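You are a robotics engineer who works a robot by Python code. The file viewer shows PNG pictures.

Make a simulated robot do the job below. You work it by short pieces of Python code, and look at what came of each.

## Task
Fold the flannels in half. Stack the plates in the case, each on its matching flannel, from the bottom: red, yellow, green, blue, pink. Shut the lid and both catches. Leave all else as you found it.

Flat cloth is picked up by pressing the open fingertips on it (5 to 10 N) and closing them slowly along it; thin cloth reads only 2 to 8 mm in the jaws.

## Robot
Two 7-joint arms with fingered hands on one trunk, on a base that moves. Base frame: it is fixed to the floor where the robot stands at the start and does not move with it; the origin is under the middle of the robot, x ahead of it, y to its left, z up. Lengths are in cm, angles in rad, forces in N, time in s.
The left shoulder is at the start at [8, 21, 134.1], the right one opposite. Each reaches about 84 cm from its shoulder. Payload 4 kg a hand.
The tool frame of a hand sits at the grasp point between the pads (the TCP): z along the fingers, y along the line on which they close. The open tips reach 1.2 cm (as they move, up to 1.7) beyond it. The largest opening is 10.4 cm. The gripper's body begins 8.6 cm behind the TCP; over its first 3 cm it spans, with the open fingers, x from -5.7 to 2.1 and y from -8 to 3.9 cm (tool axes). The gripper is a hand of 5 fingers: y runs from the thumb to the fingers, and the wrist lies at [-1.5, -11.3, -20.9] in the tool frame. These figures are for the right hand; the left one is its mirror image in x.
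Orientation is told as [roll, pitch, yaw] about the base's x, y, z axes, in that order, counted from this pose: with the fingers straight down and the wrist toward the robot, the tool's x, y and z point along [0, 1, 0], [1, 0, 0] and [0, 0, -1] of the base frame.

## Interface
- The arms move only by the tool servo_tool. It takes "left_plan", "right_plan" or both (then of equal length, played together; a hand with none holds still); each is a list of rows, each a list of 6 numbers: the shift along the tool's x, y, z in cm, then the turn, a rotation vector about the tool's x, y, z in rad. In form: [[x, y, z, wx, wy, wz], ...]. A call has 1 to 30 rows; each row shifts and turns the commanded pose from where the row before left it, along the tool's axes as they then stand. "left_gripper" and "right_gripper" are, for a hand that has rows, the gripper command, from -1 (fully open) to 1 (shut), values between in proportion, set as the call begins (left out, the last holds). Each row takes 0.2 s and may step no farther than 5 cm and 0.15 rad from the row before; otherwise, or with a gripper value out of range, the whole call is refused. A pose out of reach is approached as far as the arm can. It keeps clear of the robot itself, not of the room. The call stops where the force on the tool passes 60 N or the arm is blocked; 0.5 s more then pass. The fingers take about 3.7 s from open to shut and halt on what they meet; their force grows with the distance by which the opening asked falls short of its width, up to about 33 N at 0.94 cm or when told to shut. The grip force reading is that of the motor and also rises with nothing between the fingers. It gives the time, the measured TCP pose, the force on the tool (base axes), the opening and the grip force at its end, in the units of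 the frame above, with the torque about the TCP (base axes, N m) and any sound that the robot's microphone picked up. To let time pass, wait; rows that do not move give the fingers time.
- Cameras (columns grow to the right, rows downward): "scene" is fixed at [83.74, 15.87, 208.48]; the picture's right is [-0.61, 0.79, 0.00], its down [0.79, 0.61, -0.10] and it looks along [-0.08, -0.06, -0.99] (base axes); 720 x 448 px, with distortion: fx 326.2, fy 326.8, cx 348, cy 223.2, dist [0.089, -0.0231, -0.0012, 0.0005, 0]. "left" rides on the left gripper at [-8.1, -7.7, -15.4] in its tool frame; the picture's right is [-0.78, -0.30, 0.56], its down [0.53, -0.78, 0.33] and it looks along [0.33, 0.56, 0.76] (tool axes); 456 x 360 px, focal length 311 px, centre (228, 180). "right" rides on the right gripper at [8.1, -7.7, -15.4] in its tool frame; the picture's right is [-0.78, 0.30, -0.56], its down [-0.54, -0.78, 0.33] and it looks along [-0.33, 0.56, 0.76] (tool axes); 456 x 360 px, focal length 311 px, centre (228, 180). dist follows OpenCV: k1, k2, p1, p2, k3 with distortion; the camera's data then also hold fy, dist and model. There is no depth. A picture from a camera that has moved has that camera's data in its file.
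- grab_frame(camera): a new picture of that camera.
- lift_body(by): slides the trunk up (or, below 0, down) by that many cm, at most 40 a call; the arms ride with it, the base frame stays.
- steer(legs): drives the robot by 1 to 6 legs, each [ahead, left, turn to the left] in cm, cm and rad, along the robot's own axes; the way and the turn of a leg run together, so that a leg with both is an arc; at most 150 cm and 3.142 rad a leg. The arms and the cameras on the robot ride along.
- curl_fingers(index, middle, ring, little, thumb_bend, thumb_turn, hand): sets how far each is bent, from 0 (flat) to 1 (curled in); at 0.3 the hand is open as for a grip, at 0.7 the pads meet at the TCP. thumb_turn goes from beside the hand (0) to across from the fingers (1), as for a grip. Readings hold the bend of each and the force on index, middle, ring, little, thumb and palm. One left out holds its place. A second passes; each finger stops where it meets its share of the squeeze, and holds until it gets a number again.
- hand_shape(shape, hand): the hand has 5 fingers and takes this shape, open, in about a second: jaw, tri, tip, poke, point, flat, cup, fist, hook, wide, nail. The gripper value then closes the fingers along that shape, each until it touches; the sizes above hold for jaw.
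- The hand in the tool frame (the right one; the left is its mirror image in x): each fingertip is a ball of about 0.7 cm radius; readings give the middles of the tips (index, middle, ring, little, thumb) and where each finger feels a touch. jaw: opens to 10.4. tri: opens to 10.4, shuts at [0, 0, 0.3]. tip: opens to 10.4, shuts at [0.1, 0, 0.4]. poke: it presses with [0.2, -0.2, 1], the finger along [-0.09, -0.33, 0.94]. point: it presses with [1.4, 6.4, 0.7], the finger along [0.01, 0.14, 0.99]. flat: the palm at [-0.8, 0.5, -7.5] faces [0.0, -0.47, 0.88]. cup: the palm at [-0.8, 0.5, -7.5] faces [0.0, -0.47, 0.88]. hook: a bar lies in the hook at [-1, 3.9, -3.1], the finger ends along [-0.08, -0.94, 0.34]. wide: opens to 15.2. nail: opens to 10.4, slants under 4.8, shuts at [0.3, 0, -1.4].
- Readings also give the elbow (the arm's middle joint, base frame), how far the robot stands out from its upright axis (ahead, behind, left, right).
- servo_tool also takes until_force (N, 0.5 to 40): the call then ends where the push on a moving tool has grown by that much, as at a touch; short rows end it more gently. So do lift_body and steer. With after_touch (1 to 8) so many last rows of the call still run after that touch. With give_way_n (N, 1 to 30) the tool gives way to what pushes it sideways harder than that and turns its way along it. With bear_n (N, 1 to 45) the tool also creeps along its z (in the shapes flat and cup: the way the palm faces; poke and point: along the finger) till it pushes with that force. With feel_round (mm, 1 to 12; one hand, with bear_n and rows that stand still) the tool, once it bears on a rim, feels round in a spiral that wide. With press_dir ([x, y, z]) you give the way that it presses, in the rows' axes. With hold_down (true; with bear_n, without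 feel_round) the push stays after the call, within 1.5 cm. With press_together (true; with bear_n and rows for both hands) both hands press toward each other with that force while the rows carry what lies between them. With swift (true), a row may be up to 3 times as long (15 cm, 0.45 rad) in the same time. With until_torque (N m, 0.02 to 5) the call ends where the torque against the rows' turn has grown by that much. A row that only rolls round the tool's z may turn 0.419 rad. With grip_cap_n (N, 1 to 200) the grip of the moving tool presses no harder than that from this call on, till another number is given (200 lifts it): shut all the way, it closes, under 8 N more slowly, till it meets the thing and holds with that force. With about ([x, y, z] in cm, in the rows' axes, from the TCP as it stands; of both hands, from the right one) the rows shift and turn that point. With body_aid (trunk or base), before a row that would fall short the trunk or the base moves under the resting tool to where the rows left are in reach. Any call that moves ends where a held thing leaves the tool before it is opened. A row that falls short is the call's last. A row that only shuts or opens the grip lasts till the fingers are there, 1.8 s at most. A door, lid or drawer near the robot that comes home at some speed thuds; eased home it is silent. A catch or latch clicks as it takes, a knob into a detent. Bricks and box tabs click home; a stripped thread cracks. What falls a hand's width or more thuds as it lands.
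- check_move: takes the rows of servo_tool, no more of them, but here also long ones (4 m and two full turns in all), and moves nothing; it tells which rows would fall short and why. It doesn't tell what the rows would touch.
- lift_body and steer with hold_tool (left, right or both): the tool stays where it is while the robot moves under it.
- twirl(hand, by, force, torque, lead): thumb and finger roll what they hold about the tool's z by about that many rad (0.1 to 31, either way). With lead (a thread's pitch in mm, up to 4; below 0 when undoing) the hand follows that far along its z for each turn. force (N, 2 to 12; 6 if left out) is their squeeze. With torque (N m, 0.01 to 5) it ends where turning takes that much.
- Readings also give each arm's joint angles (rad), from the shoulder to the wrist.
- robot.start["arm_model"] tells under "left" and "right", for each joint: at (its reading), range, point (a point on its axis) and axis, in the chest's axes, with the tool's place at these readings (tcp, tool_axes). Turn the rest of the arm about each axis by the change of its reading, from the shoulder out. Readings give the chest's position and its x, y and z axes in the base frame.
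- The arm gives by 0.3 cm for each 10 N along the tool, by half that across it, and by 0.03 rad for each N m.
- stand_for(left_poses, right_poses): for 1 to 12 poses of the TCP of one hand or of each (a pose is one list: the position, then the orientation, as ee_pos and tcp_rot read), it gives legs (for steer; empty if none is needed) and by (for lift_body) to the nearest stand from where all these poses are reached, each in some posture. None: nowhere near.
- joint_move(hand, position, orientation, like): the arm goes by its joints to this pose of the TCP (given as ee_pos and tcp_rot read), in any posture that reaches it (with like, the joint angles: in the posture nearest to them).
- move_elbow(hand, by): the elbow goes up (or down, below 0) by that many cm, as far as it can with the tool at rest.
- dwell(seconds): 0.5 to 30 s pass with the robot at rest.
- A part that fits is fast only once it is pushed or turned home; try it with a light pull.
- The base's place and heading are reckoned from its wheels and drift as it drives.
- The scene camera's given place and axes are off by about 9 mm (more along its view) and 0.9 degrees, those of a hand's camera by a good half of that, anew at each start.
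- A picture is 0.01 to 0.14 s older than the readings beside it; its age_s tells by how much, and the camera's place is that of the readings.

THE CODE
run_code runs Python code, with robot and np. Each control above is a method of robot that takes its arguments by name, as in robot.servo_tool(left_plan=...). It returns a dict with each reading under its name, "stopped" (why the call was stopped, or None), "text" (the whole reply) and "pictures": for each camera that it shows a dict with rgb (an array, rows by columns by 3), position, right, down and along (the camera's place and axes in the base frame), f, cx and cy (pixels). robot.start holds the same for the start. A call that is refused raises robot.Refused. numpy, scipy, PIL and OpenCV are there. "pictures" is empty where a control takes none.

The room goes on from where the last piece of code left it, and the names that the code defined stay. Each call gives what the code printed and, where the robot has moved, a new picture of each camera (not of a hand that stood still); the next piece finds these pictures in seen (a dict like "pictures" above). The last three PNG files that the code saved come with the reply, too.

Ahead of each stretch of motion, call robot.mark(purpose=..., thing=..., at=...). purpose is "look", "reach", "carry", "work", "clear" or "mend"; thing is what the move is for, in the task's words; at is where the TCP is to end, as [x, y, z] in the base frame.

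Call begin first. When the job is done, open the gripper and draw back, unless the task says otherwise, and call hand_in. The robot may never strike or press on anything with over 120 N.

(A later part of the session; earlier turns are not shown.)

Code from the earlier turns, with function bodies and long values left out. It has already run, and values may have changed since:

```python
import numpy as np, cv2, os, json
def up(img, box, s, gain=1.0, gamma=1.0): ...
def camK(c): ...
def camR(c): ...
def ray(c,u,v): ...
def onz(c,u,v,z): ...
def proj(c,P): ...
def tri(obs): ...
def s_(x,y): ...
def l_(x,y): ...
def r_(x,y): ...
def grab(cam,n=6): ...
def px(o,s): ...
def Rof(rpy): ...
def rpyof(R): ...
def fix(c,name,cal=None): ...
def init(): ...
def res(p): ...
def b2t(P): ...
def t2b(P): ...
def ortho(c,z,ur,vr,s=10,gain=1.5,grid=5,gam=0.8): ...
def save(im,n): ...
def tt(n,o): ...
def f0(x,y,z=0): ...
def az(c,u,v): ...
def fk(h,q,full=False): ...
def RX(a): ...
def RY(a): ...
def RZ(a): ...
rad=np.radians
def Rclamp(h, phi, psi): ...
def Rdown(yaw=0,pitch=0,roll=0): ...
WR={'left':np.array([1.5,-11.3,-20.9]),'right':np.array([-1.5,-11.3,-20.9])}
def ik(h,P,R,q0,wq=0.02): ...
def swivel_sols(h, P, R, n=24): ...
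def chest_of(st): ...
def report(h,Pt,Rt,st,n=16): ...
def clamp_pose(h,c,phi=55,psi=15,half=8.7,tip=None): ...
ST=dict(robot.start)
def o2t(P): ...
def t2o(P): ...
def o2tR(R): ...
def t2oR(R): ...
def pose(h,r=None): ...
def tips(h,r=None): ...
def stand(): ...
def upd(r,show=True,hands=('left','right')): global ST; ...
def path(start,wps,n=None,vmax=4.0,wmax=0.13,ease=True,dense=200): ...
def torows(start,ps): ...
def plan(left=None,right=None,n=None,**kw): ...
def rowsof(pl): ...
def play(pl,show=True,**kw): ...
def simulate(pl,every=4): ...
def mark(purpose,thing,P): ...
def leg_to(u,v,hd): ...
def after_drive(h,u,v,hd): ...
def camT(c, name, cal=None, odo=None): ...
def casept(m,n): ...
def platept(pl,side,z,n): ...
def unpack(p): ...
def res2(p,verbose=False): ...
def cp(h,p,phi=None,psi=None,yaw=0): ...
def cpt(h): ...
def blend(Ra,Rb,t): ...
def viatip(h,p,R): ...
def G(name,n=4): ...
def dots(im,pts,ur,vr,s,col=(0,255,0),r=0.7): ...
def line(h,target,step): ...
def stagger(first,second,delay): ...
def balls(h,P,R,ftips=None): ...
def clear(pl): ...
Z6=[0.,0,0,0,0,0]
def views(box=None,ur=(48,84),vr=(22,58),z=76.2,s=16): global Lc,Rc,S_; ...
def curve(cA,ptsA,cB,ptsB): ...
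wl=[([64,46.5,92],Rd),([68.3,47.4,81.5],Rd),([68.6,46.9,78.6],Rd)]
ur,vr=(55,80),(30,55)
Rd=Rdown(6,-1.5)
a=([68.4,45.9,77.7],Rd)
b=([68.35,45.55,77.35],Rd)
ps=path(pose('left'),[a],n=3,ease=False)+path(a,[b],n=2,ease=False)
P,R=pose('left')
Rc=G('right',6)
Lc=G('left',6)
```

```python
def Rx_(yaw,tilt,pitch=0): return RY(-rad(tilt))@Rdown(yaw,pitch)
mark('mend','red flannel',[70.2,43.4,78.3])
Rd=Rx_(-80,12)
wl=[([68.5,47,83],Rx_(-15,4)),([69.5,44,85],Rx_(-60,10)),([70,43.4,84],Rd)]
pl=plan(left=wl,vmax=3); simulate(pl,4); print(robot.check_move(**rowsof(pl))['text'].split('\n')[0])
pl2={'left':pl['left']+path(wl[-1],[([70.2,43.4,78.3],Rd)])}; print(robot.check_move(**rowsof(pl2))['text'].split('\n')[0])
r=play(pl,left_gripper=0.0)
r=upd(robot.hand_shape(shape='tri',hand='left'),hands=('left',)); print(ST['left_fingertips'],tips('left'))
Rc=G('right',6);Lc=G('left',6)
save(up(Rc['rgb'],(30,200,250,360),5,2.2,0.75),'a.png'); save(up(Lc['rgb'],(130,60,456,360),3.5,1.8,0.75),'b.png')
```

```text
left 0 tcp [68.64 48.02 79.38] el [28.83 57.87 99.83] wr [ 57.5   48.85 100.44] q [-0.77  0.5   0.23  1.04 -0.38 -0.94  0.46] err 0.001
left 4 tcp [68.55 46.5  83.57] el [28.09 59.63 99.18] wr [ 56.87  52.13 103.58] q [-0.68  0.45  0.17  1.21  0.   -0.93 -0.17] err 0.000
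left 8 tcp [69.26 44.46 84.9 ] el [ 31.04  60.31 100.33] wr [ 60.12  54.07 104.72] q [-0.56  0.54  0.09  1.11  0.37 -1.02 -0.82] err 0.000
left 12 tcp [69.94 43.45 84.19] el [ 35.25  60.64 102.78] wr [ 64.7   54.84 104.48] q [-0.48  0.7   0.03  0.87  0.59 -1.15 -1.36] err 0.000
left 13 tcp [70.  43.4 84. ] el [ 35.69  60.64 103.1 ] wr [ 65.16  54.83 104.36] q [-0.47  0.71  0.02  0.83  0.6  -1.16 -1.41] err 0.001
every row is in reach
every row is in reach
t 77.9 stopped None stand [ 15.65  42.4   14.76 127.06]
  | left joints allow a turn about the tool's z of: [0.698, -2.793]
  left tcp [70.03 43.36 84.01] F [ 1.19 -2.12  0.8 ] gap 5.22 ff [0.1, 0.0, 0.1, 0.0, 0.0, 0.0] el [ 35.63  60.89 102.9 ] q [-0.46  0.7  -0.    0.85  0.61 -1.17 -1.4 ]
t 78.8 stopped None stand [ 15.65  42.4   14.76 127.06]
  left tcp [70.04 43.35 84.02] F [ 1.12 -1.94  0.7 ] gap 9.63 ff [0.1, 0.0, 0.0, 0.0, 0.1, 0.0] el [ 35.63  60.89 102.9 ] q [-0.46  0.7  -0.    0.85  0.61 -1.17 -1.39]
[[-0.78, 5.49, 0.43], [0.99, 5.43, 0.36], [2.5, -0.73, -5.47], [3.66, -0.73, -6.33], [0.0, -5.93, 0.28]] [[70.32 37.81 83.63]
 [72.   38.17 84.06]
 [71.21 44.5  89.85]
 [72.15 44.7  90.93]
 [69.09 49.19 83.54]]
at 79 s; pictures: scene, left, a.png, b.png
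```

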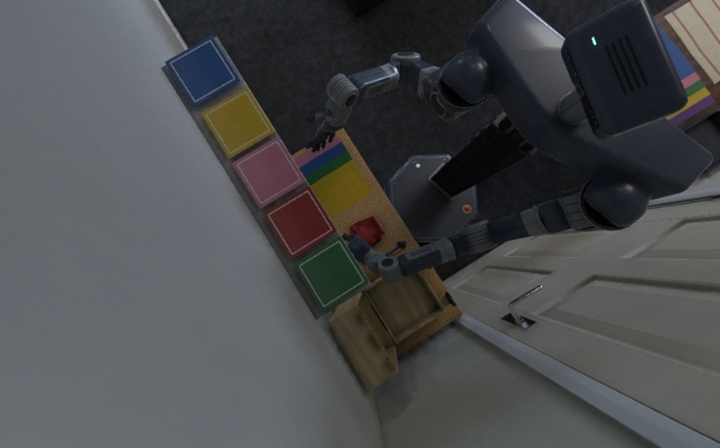

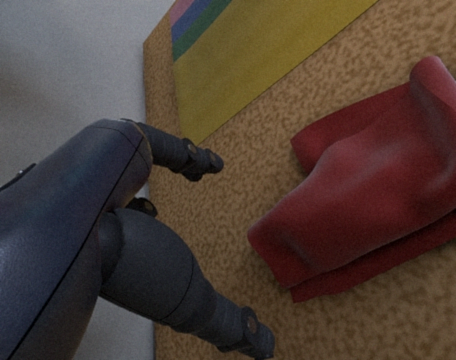

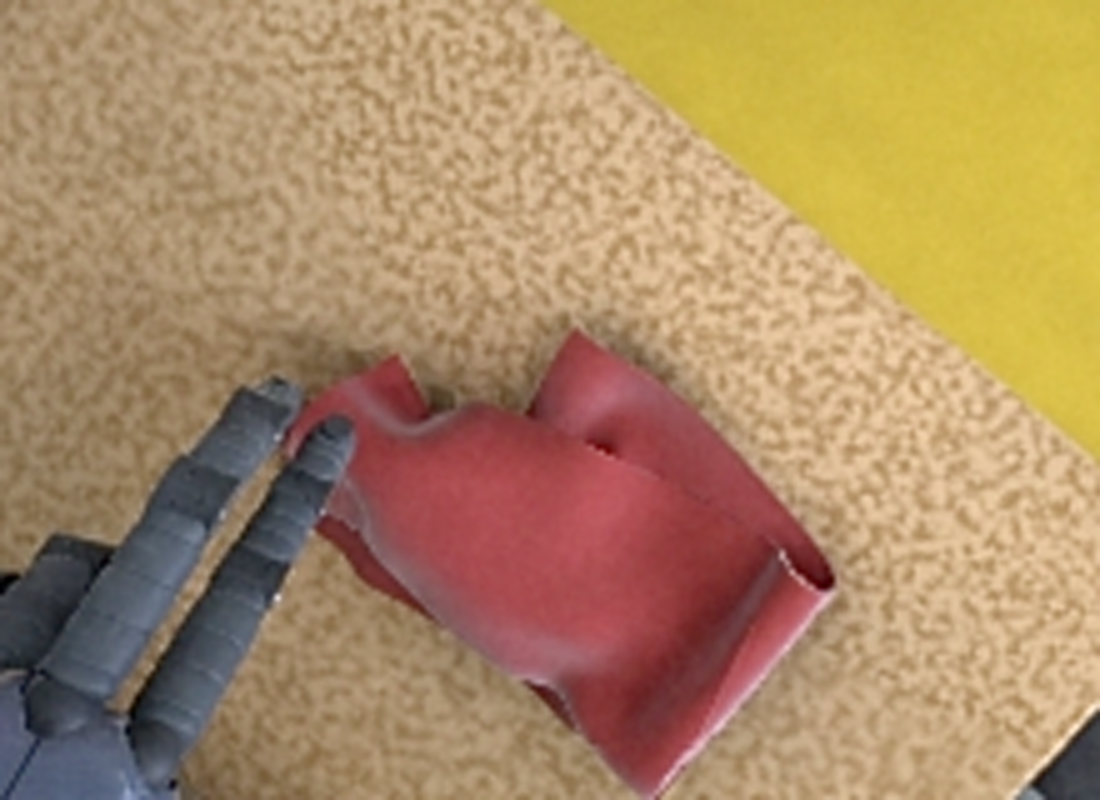

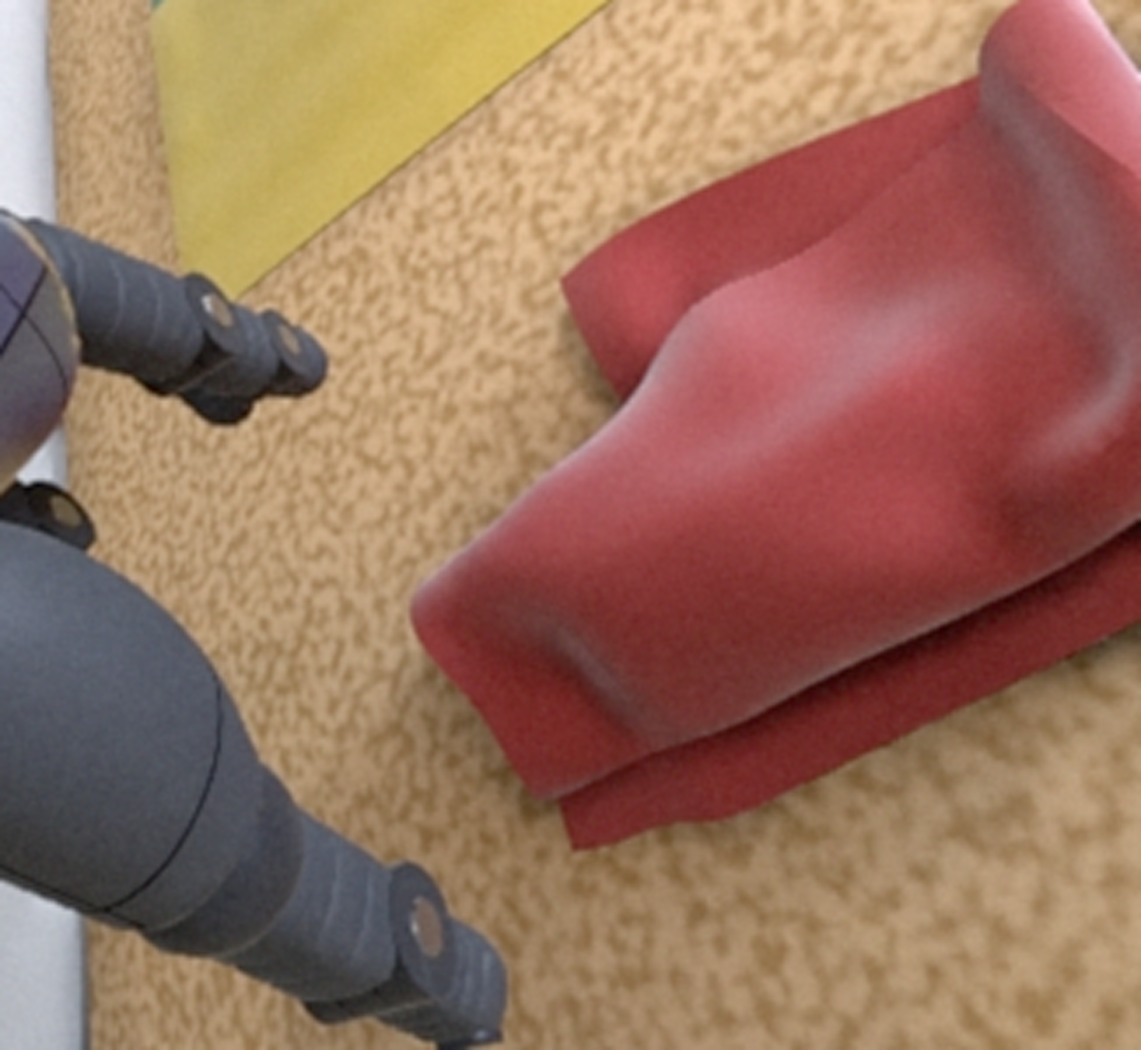

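```python
r=play(plan(left=[([69.9,43.2,78.7],Rd)],vmax=1.5),left_gripper=-0.4,show=False)
r=upd(robot.servo_tool(left_plan=[Z6]*10,left_gripper=1.0,grip_cap_n=200),hands=('left',)); print(ST['left_fingertips'],ST['left_finger_force'])
r=play(plan(left=[([68.5,43.2,84],Rd)],vmax=1.5))
Rc=G('right',6);Lc=G('left',6)
save(up(Rc['rgb'],(30,200,250,360),5,2.2,0.75),'a.png'); save(up(Lc['rgb'],(130,60,456,360),3.5,1.8,0.75),'b.png')
```

```text
t 85.6 stopped None stand [ 15.65  42.4   14.76 127.06]
  | left joints allow a turn about the tool's z of: [0.524, -2.618]
  left tcp [69.85 43.16 78.72] F [ 1.72 -1.83 -0.2 ] gap 0.0 ff [0.0, 0.0, 0.0, 0.0, 0.1, 0.0] el [ 35.61  60.67 102.9 ] q [-0.47  0.7   0.01  0.68  0.66 -1.02 -1.51]
[[-0.99, 0.0, 0.37], [0.93, 0.16, 0.47], [2.49, -0.38, -6.57], [3.74, -0.51, -7.11], [0.09, -1.12, 0.33]] 32.5
t 87.5 stopped None stand [ 15.65  42.4   14.76 127.06]
  | left joints allow a turn about the tool's z of: [0.873, -2.967]
  left tcp [68.48 43.25 83.96] F [ 0.94 -2.32 -0.5 ] gap 0.0 ff [0.0, 0.0, 0.0, 0.0, 0.0, 0.0] el [ 34.13  61.19 101.8 ] q [-0.47  0.64 -0.01  0.95  0.61 -1.18 -1.37]
at 88 s; pictures: scene, left, a.png, b.png
```

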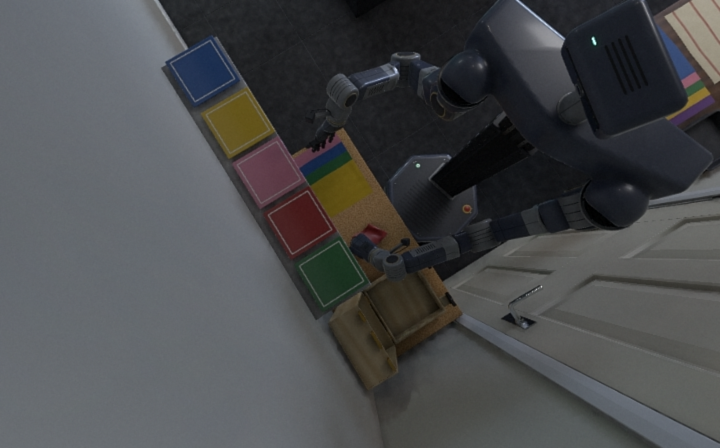

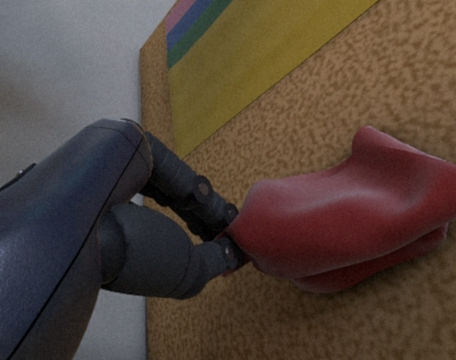

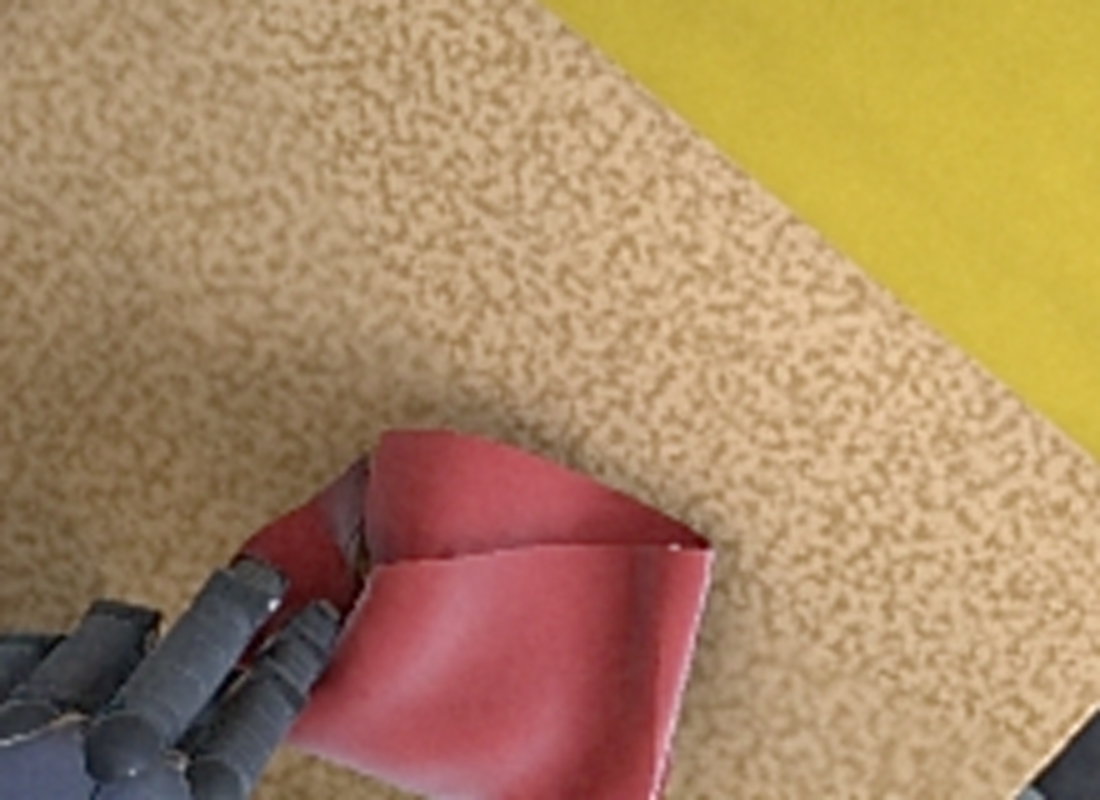

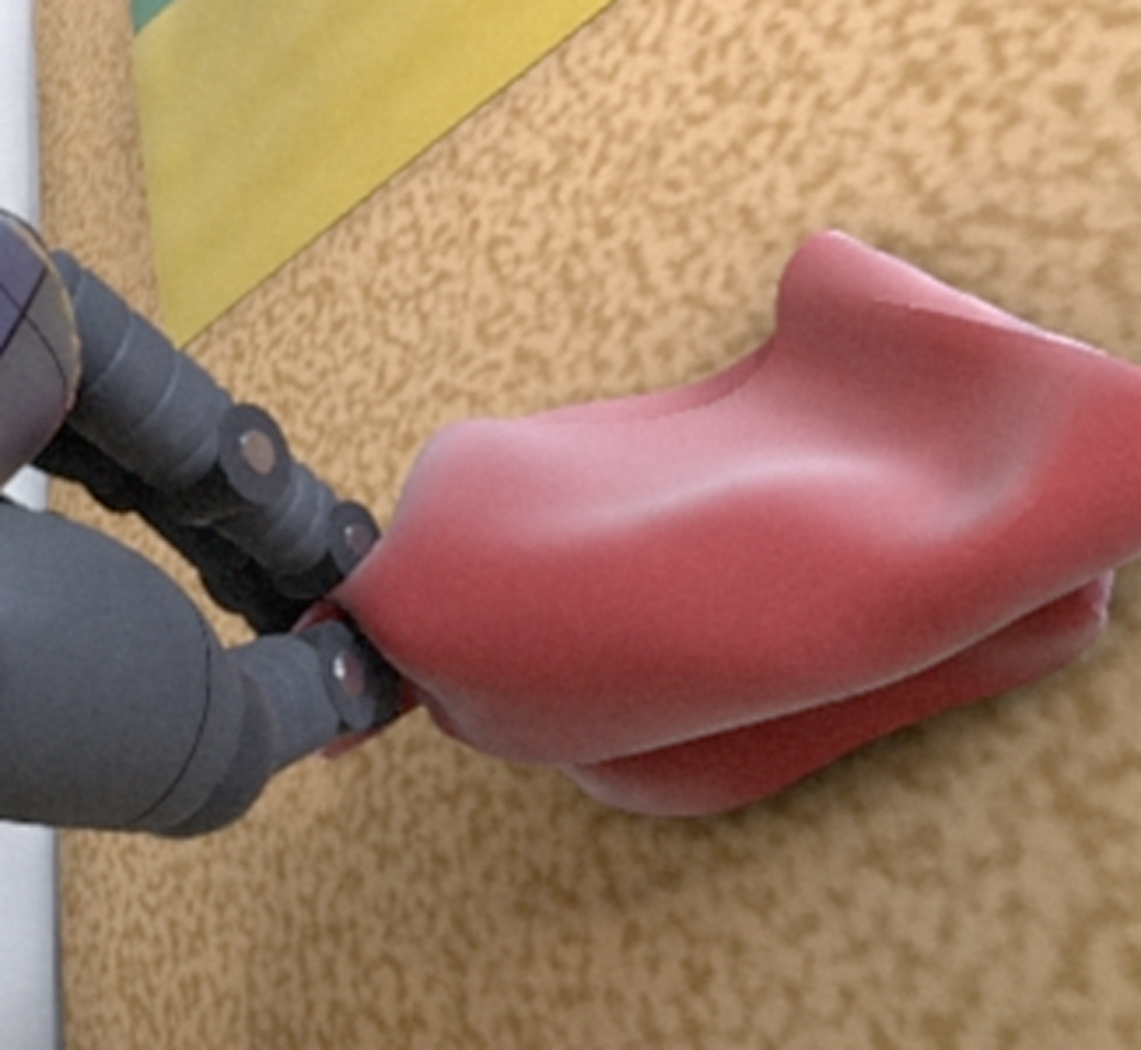

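```python
wl=[([62,43,95],Rx_(-80,25)),([57,43,109],Rx_(-80,42))]
pl=plan(left=wl,vmax=2.5); simulate(pl,4); print(robot.check_move(**rowsof(pl))['text'].split('\n')[0])
mark('mend','red flannel',wl[-1][0])
r=play(pl)
Rc=G('right',6);Lc=G('left',6)
save(up(Rc['rgb'],(0,120,400,360),3,2.2,0.75),'a.png'); save(up(Lc['rgb'],(0,0,456,360),2.5,1.8,0.75),'b.png'); save(up(G('scene',8)['rgb'],(335,185,455,295),8,2.2,0.75),'c.png')
```

```text
left 0 tcp [68.02 43.23 84.61] el [ 33.67  61.18 101.63] wr [ 62.84  54.68 104.87] q [-0.47  0.63 -0.01  0.98  0.6  -1.19 -1.36] err 0.000
left 4 tcp [63.55 43.03 91.85] el [28.9  61.98 99.17] wr [ 55.44  54.46 111.13] q [-0.49  0.45 -0.04  1.47  0.52 -1.3  -1.23] err 0.000
left 8 tcp [ 59.84  43.   100.14] el [26.84 62.28 98.42] wr [ 48.51  54.43 117.73] q [-0.52  0.37 -0.07  1.83  0.44 -1.39 -1.14] err 0.000
left 12 tcp [ 57.2   43.   108.23] el [27.84 61.76 98.8 ] wr [ 43.07  54.43 123.66] q [-0.55  0.41 -0.11  2.07  0.35 -1.5  -1.08] err 0.000
left 13 tcp [ 57.  43. 109.] el [28.1  61.66 98.9 ] wr [ 42.63  54.43 124.21] q [-0.55  0.42 -0.11  2.09  0.35 -1.51 -1.07] err 0.000
every row is in reach
t 90.7 stopped None stand [ 15.65  42.4   14.76 127.11]
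  | left joints allow a turn about the tool's z of: [3.665, -4.538]
  left tcp [ 57.    43.04 109.02] F [ 4.4  -0.12 -0.2 ] gap 0.0 ff [0.0, 0.0, 0.0, 0.0, 0.0, 0.1] el [28.11 61.62 98.9 ] q [-0.56  0.42 -0.1   2.1   0.35 -1.52 -1.07]
at 92 s; pictures: scene, left, a.png, b.png, c.png
```

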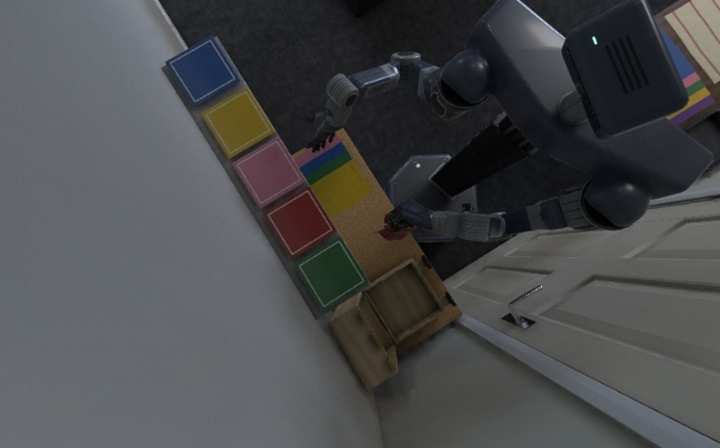

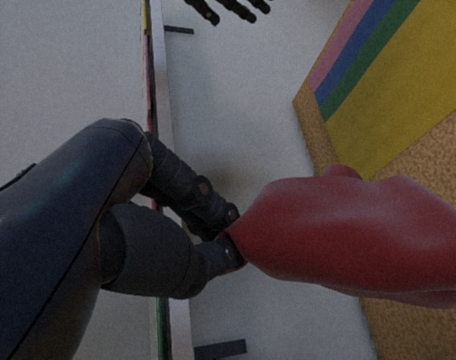

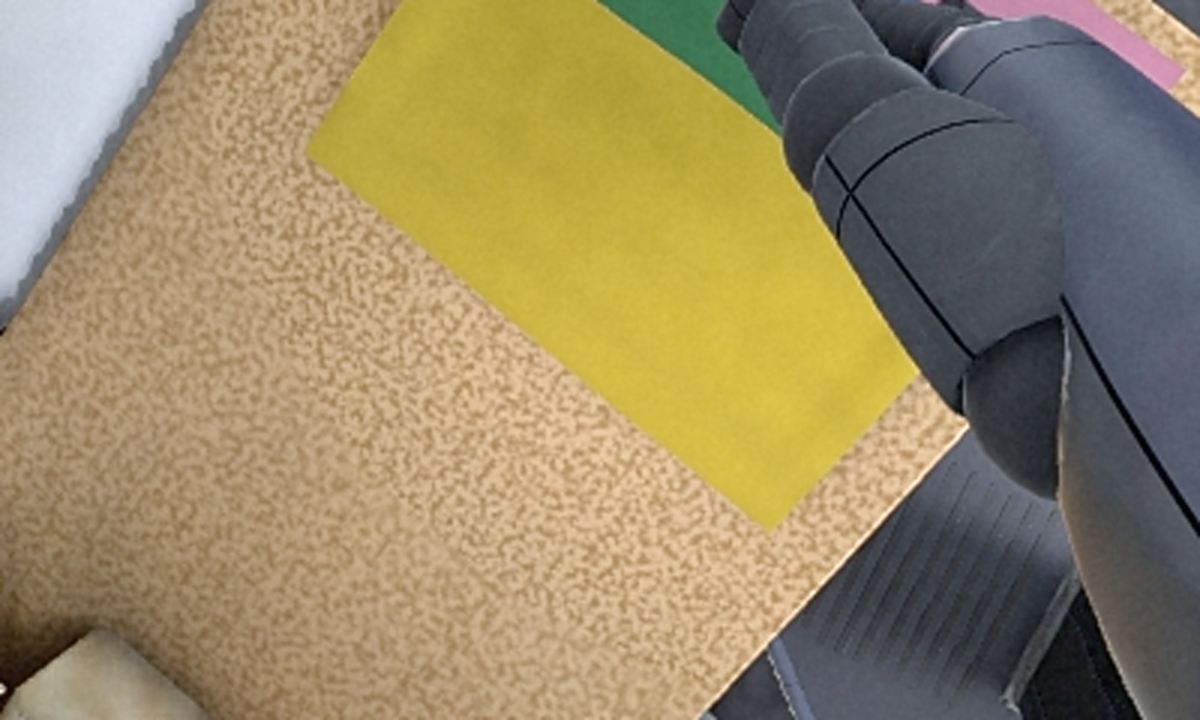

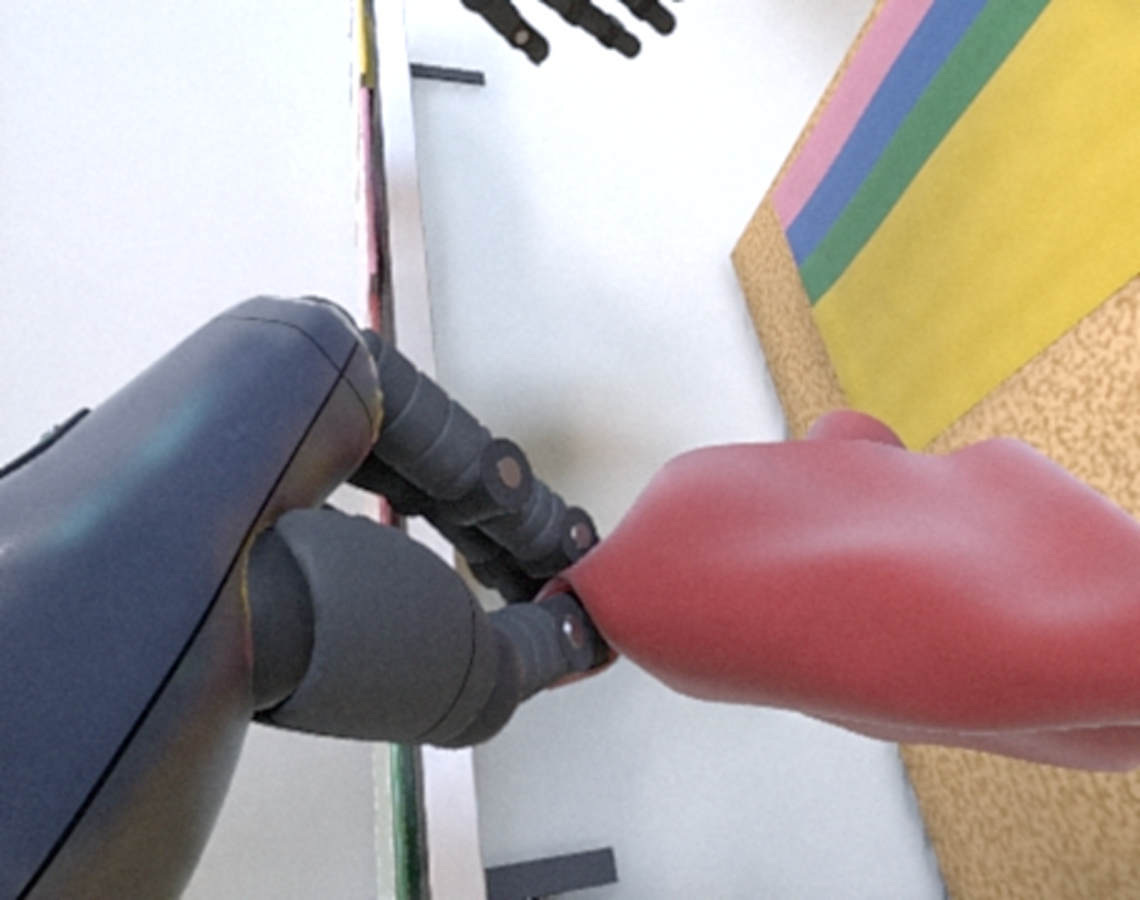

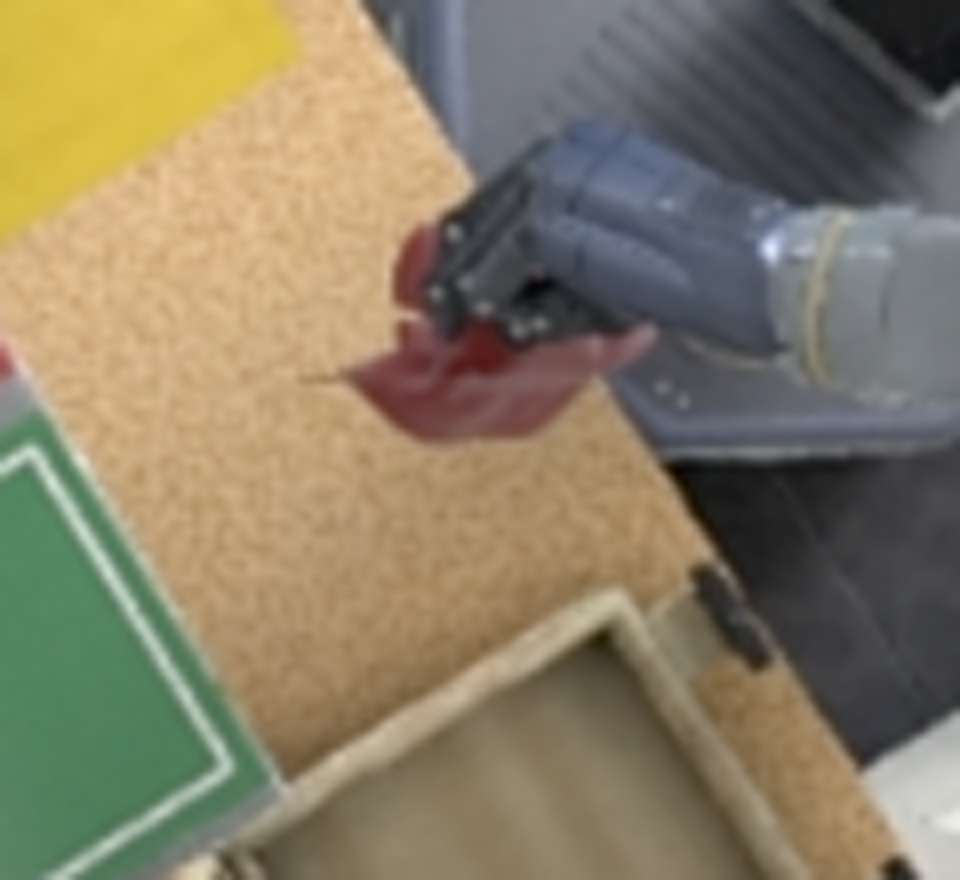

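```python
CAMP={'right':np.array([8.1,-7.7,-15.4]),'left':np.array([-8.1,-7.7,-15.4])}
CAMR={'right':np.array([[-0.78,0.30,-0.56],[-0.54,-0.78,0.33],[-0.33,0.56,0.76]]).T,'left':np.array([[-0.78,-0.30,0.56],[0.53,-0.78,0.33],[0.33,0.56,0.76]]).T}
def inview(h,P,R,X):
    c=(np.array(X,float)-(P+R@CAMP[h]))@(R@CAMR[h]); return np.array([228+311*c[...,0]/c[...,2],180+311*c[...,1]/c[...,2]]).T
X=np.array([[57,43,109],[52,43,95],[52,43,78.]])
for phi,psi,yaw,p in [(48,23,0,[62,7,96]),(85,23,0,[62,18,96]),(95,23,0,[60,20,95]),(95,23,20,[58,20,95]),(95,10,20,[58,20,95]),(105,10,25,[56,22,97])]:
    P,R=cp('right',p,phi,psi,rad(yaw)); print(phi,psi,yaw,inview('right',P,R,X).ravel(),'cam',P+R@CAMP['right'],'wr',P+R@WR['right'],robot.check_move(**rowsof(plan(right=[(P,R)])))['text'].split('\n')[0] if phi>48 else '')
```

```text
48 23 0 [-46.28 703.11 135.22 491.08 186.05 368.89] cam [ 62.77   7.69 120.33] wr [ 51.45   6.02 122.43] 
85 23 0 [ 99.84 343.78 207.48 284.87 263.73 215.69] cam [ 64.35   5.26 116.62] wr [ 53.92   0.09 116.61] every row is in reach
95 23 0 [ 99.78 296.81 209.77 248.91 275.51 183.1 ] cam [ 63.32   4.31 113.33] wr [ 53.27  -1.48 112.44] every row is in reach
95 23 20 [ 42.01 223.98 163.35 190.39 238.61 134.86] cam [ 66.49   6.39 113.33] wr [ 59.02  -2.49 112.44] every row is in reach
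95 10 20 [ 51.62 256.73 160.85 192.76 222.   118.52] cam [ 70.28   7.78 112.12] wr [ 62.87  -1.09 113.51] every row is in reach
105 10 25 [ 65.15 193.27 174.8  138.26 244.3   63.5 ] cam [ 70.81   8.87 111.2 ] wr [ 64.56  -0.93 111.55] every row is in reach
at 92 s; pictures: scene
```

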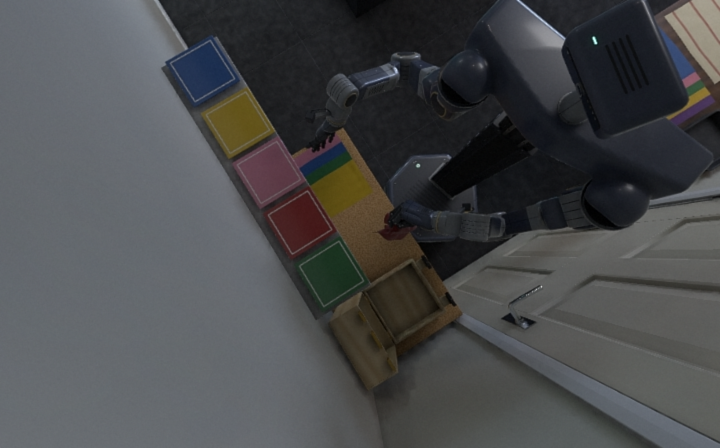

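```python
tg=cp('right',[59,18,96],88,23,rad(10)); print(inview('right',*tg,X))
mark('look','red flannel',tg[0])
r=play(plan(right=[tg]))
Rc=G('right',8)
save(up(Rc['rgb'],(0,100,320,360),4,2.2,0.75),'a.png')
```

```text
[[ 60.28 278.38]
 [174.08 235.72]
 [239.3  176.55]]
t 93.9 stopped None stand [ 15.65  42.4   14.76 127.07]
  | right joints allow a turn about the tool's z of: [1.571, -2.443]
  right tcp [ 57.13  19.15 105.23] F [ 1.22  0.75 -2.2 ] gap 4.01 ff [0.1, 0.1, 0.0, 0.0, 0.0, 0.0] el [ 28.1    5.21 103.5 ] q [ 1.78  0.7  -1.06  1.64  1.68 -1.92  1.28]
at 94 s; pictures: scene, right, a.png
```

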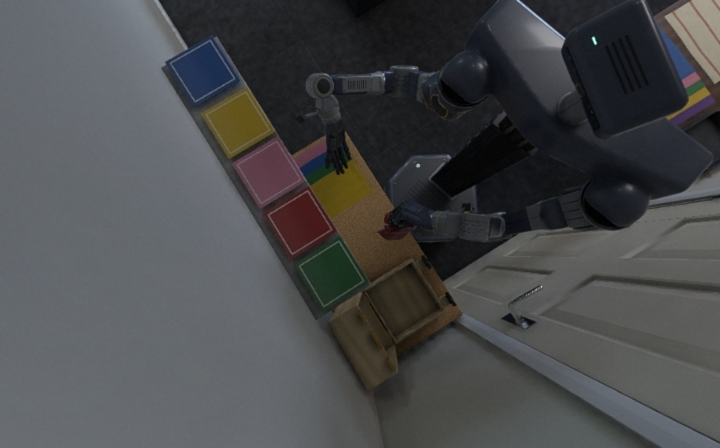

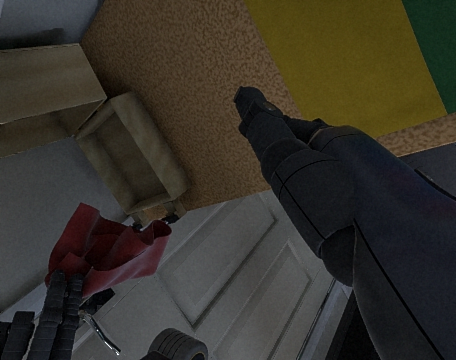

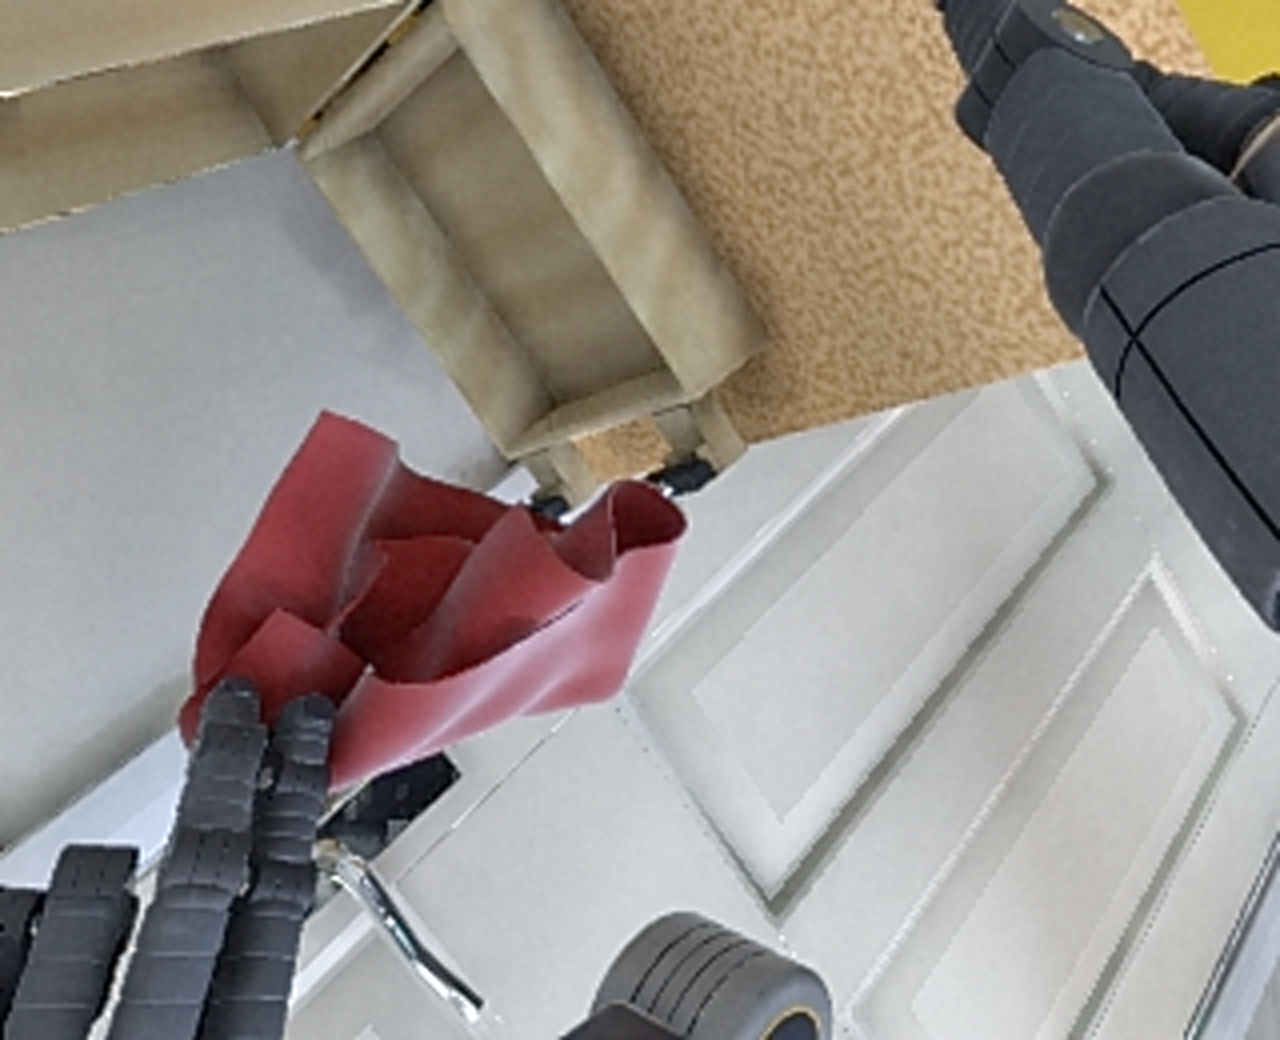

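```python
Lc=G('left',8); S_=G('scene',8); r4=px((0,100),4)
def epi(cA,uv,cB,im,box,s,col,rng=np.arange(26,46,1.0)):
    d=ray(cA,*uv)
    for t in rng:
        P=np.array(cA['position'])+t*d; q=proj(cB,P)[0]; x,y=int((q[0]-box[0]+.5)*s),int((q[1]-box[1]+.5)*s)
        cv2.circle(im,(x,y),2,col,-1)
        if int(t)%2==0: cv2.putText(im,'%d'%t,(x+4,y),0,0.4,col,1)
bL=(200,100,456,360); imL=up(Lc['rgb'],bL,4,1.8,0.75); bS=(360,195,430,255); imS=up(S_['rgb'],bS,15,2.2,0.75)
PT={'lowR':((525,505),(0,255,0)),'upR':((280,608),(255,255,0)),'upL':((323,411),(0,255,255)),'fold':((686,520),(255,255,255)),'lowL':((380,550),(80,80,255))}
for n,(uv,col) in PT.items():
    epi(Rc,r4(*uv),Lc,imL,bL,4,col); epi(Rc,r4(*uv),S_,imS,bS,15,col)
    print(n,[b2t(Rc['position']+t*ray(Rc,*r4(*uv))) for t in(30,35,40,45)])
save(imL,'a.png');save(imS,'b.png'); print(tips('left'))
```

```text
lowR [array([ 59.38,  31.94, 104.27]), array([ 58.58,  36.46, 102.28]), array([ 57.78,  40.98, 100.29]), array([56.99, 45.49, 98.3 ])]
upR [array([ 60.53,  33.76, 109.12]), array([ 59.92,  38.58, 107.94]), array([ 59.32,  43.4 , 106.76]), array([ 58.71,  48.22, 105.58])]
upL [array([ 63.53,  33.13, 106.25]), array([ 63.42,  37.84, 104.59]), array([ 63.32,  42.56, 102.93]), array([ 63.22,  47.27, 101.27])]
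fold [array([ 57.04,  30.29, 102.01]), array([55.86, 34.53, 99.64]), array([54.67, 38.78, 97.28]), array([53.49, 43.02, 94.91])]
lowL [array([ 60.35,  33.13, 107.01]), array([ 59.71,  37.85, 105.48]), array([ 59.08,  42.57, 103.94]), array([ 58.44,  47.29, 102.41])]
[[ 56.55  42.88 108.05]
 [ 58.05  43.06 109.25]
 [ 54.46  43.89 115.46]
 [ 55.    44.24 116.67]
 [ 57.26  44.05 108.58]]
at 94 s; pictures: a.png, b.png
```

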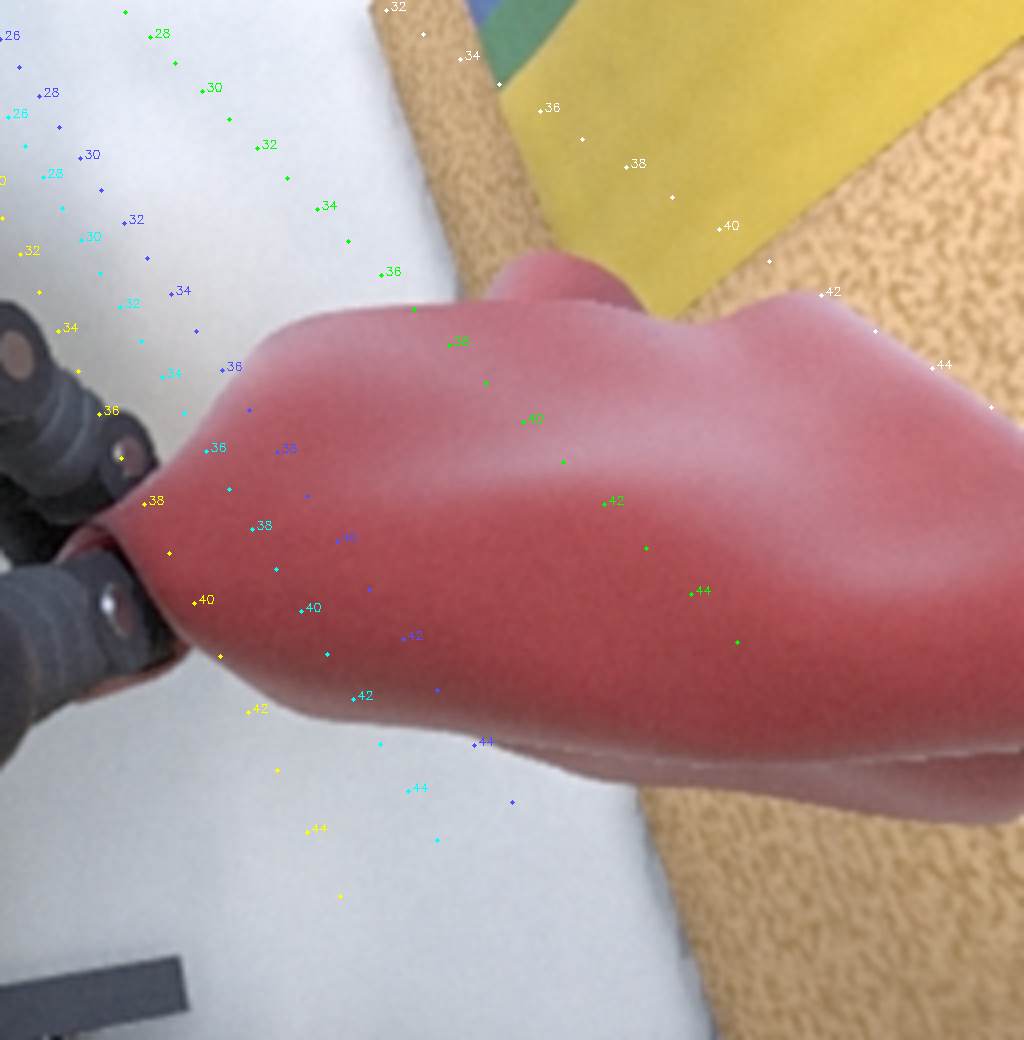

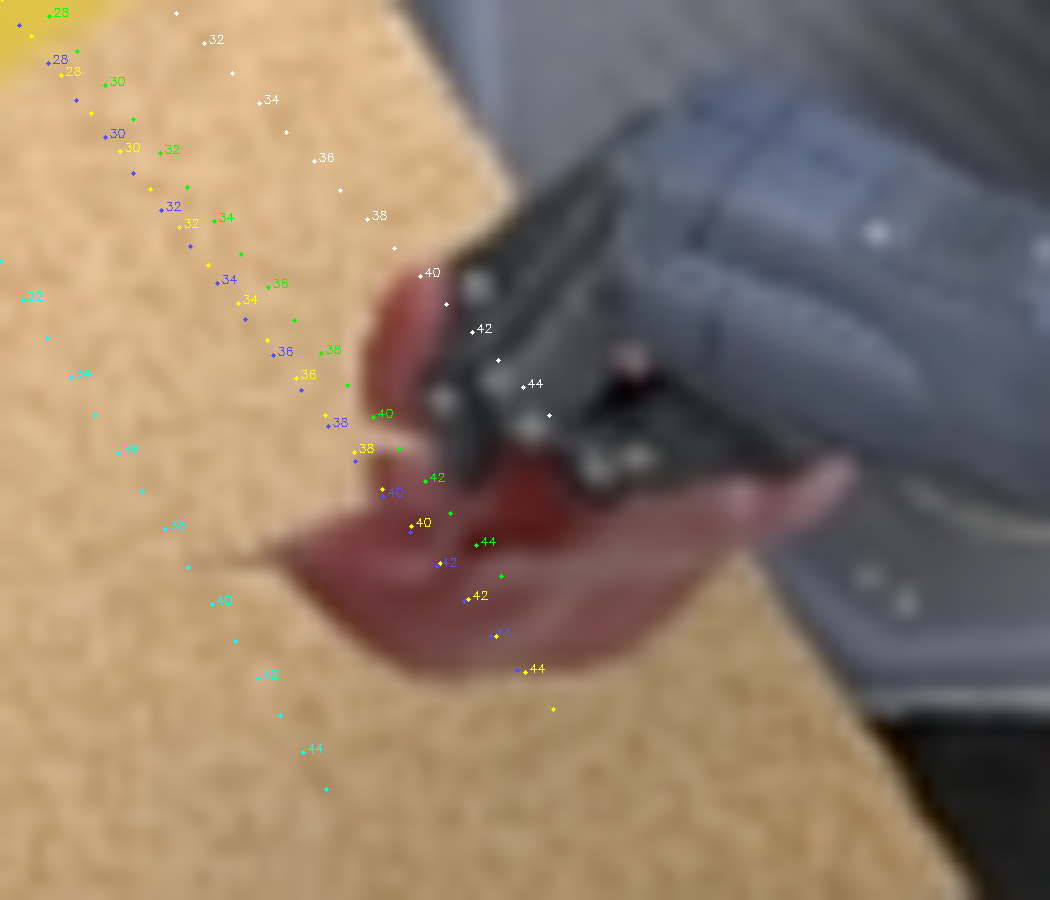

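```python
Rd=Rx_(-80,70)
wl=[([64,43,99],Rx_(-80,62)),([67,43,90.5],Rd),([65.5,43,87.7],Rd),([62,43,85.3],Rd),([58.5,43,83.3],Rd)]
pl=plan(left=wl,vmax=2.0); simulate(pl,5); print(robot.check_move(**rowsof(pl))['text'].split('\n')[0]); print(clear(pl))
mark('mend','red flannel',wl[-1][0])
r=play(pl)
Rc=G('right',6);Lc=G('left',6)
save(up(Rc['rgb'],(60,60,320,300),4.5,2.2,0.75),'a.png'); save(up(Lc['rgb'],(0,0,456,360),2.5,1.8,0.75),'b.png'); save(up(G('scene',8)['rgb'],(335,185,455,295),8,2.2,0.75),'c.png')
```

```text
left 0 tcp [ 57.49  43.05 108.48] el [27.5  61.78 98.71] wr [ 42.97  54.58 123.47] q [-0.55  0.4  -0.09  2.07  0.35 -1.47 -1.1 ] err 0.000
left 5 tcp [ 62.86  43.   101.2 ] el [20.53 64.   97.14] wr [ 44.9   54.45 111.93] q [-0.52  0.15 -0.1   1.87  0.41 -0.85 -1.46] err 0.000
left 10 tcp [66.73 43.   92.5 ] el [18.97 64.57 97.04] wr [47.14 54.43 99.85] q [-0.46  0.1  -0.15  1.5   0.93 -0.38 -2.15] err 0.000
left 15 tcp [61.98 43.   85.29] el [14.64 65.37 97.22] wr [42.15 54.43 92.  ] q [-0.37 -0.05 -0.26  1.38  1.77 -0.27 -3.  ] err 0.062
left 18 tcp [58.5 43.  83.3] el [10.08 57.27 98.97] wr [38.66 54.39 90.08] q [ 0.63 -0.32 -0.94  1.39  1.57 -0.54 -3.  ] err 0.213
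every row is in reach
[24.9 24.3 23.7 22.7 21.8 21.  20.3 19.8 19.5 19.3 19.3 19.4 19.6 19.8 20.1 20.6 21.1 21.7 21.9]
t 99.3 stopped None stand [ 15.65  42.4   14.76 127.05]
  | left joints allow a turn about the tool's z of: [0.175, -1.047]
  left tcp [58.59 43.05 83.33] F [ 3.32 -2.74  0.6 ] gap 0.0 ff [0.1, 0.0, 0.0, 0.1, 0.1, 0.0] el [20.19 76.39 99.5 ] q [ 1.    0.37 -2.2   1.39  1.08  0.29 -1.94]
at 99 s; pictures: scene, left, a.png, b.png, c.png
```

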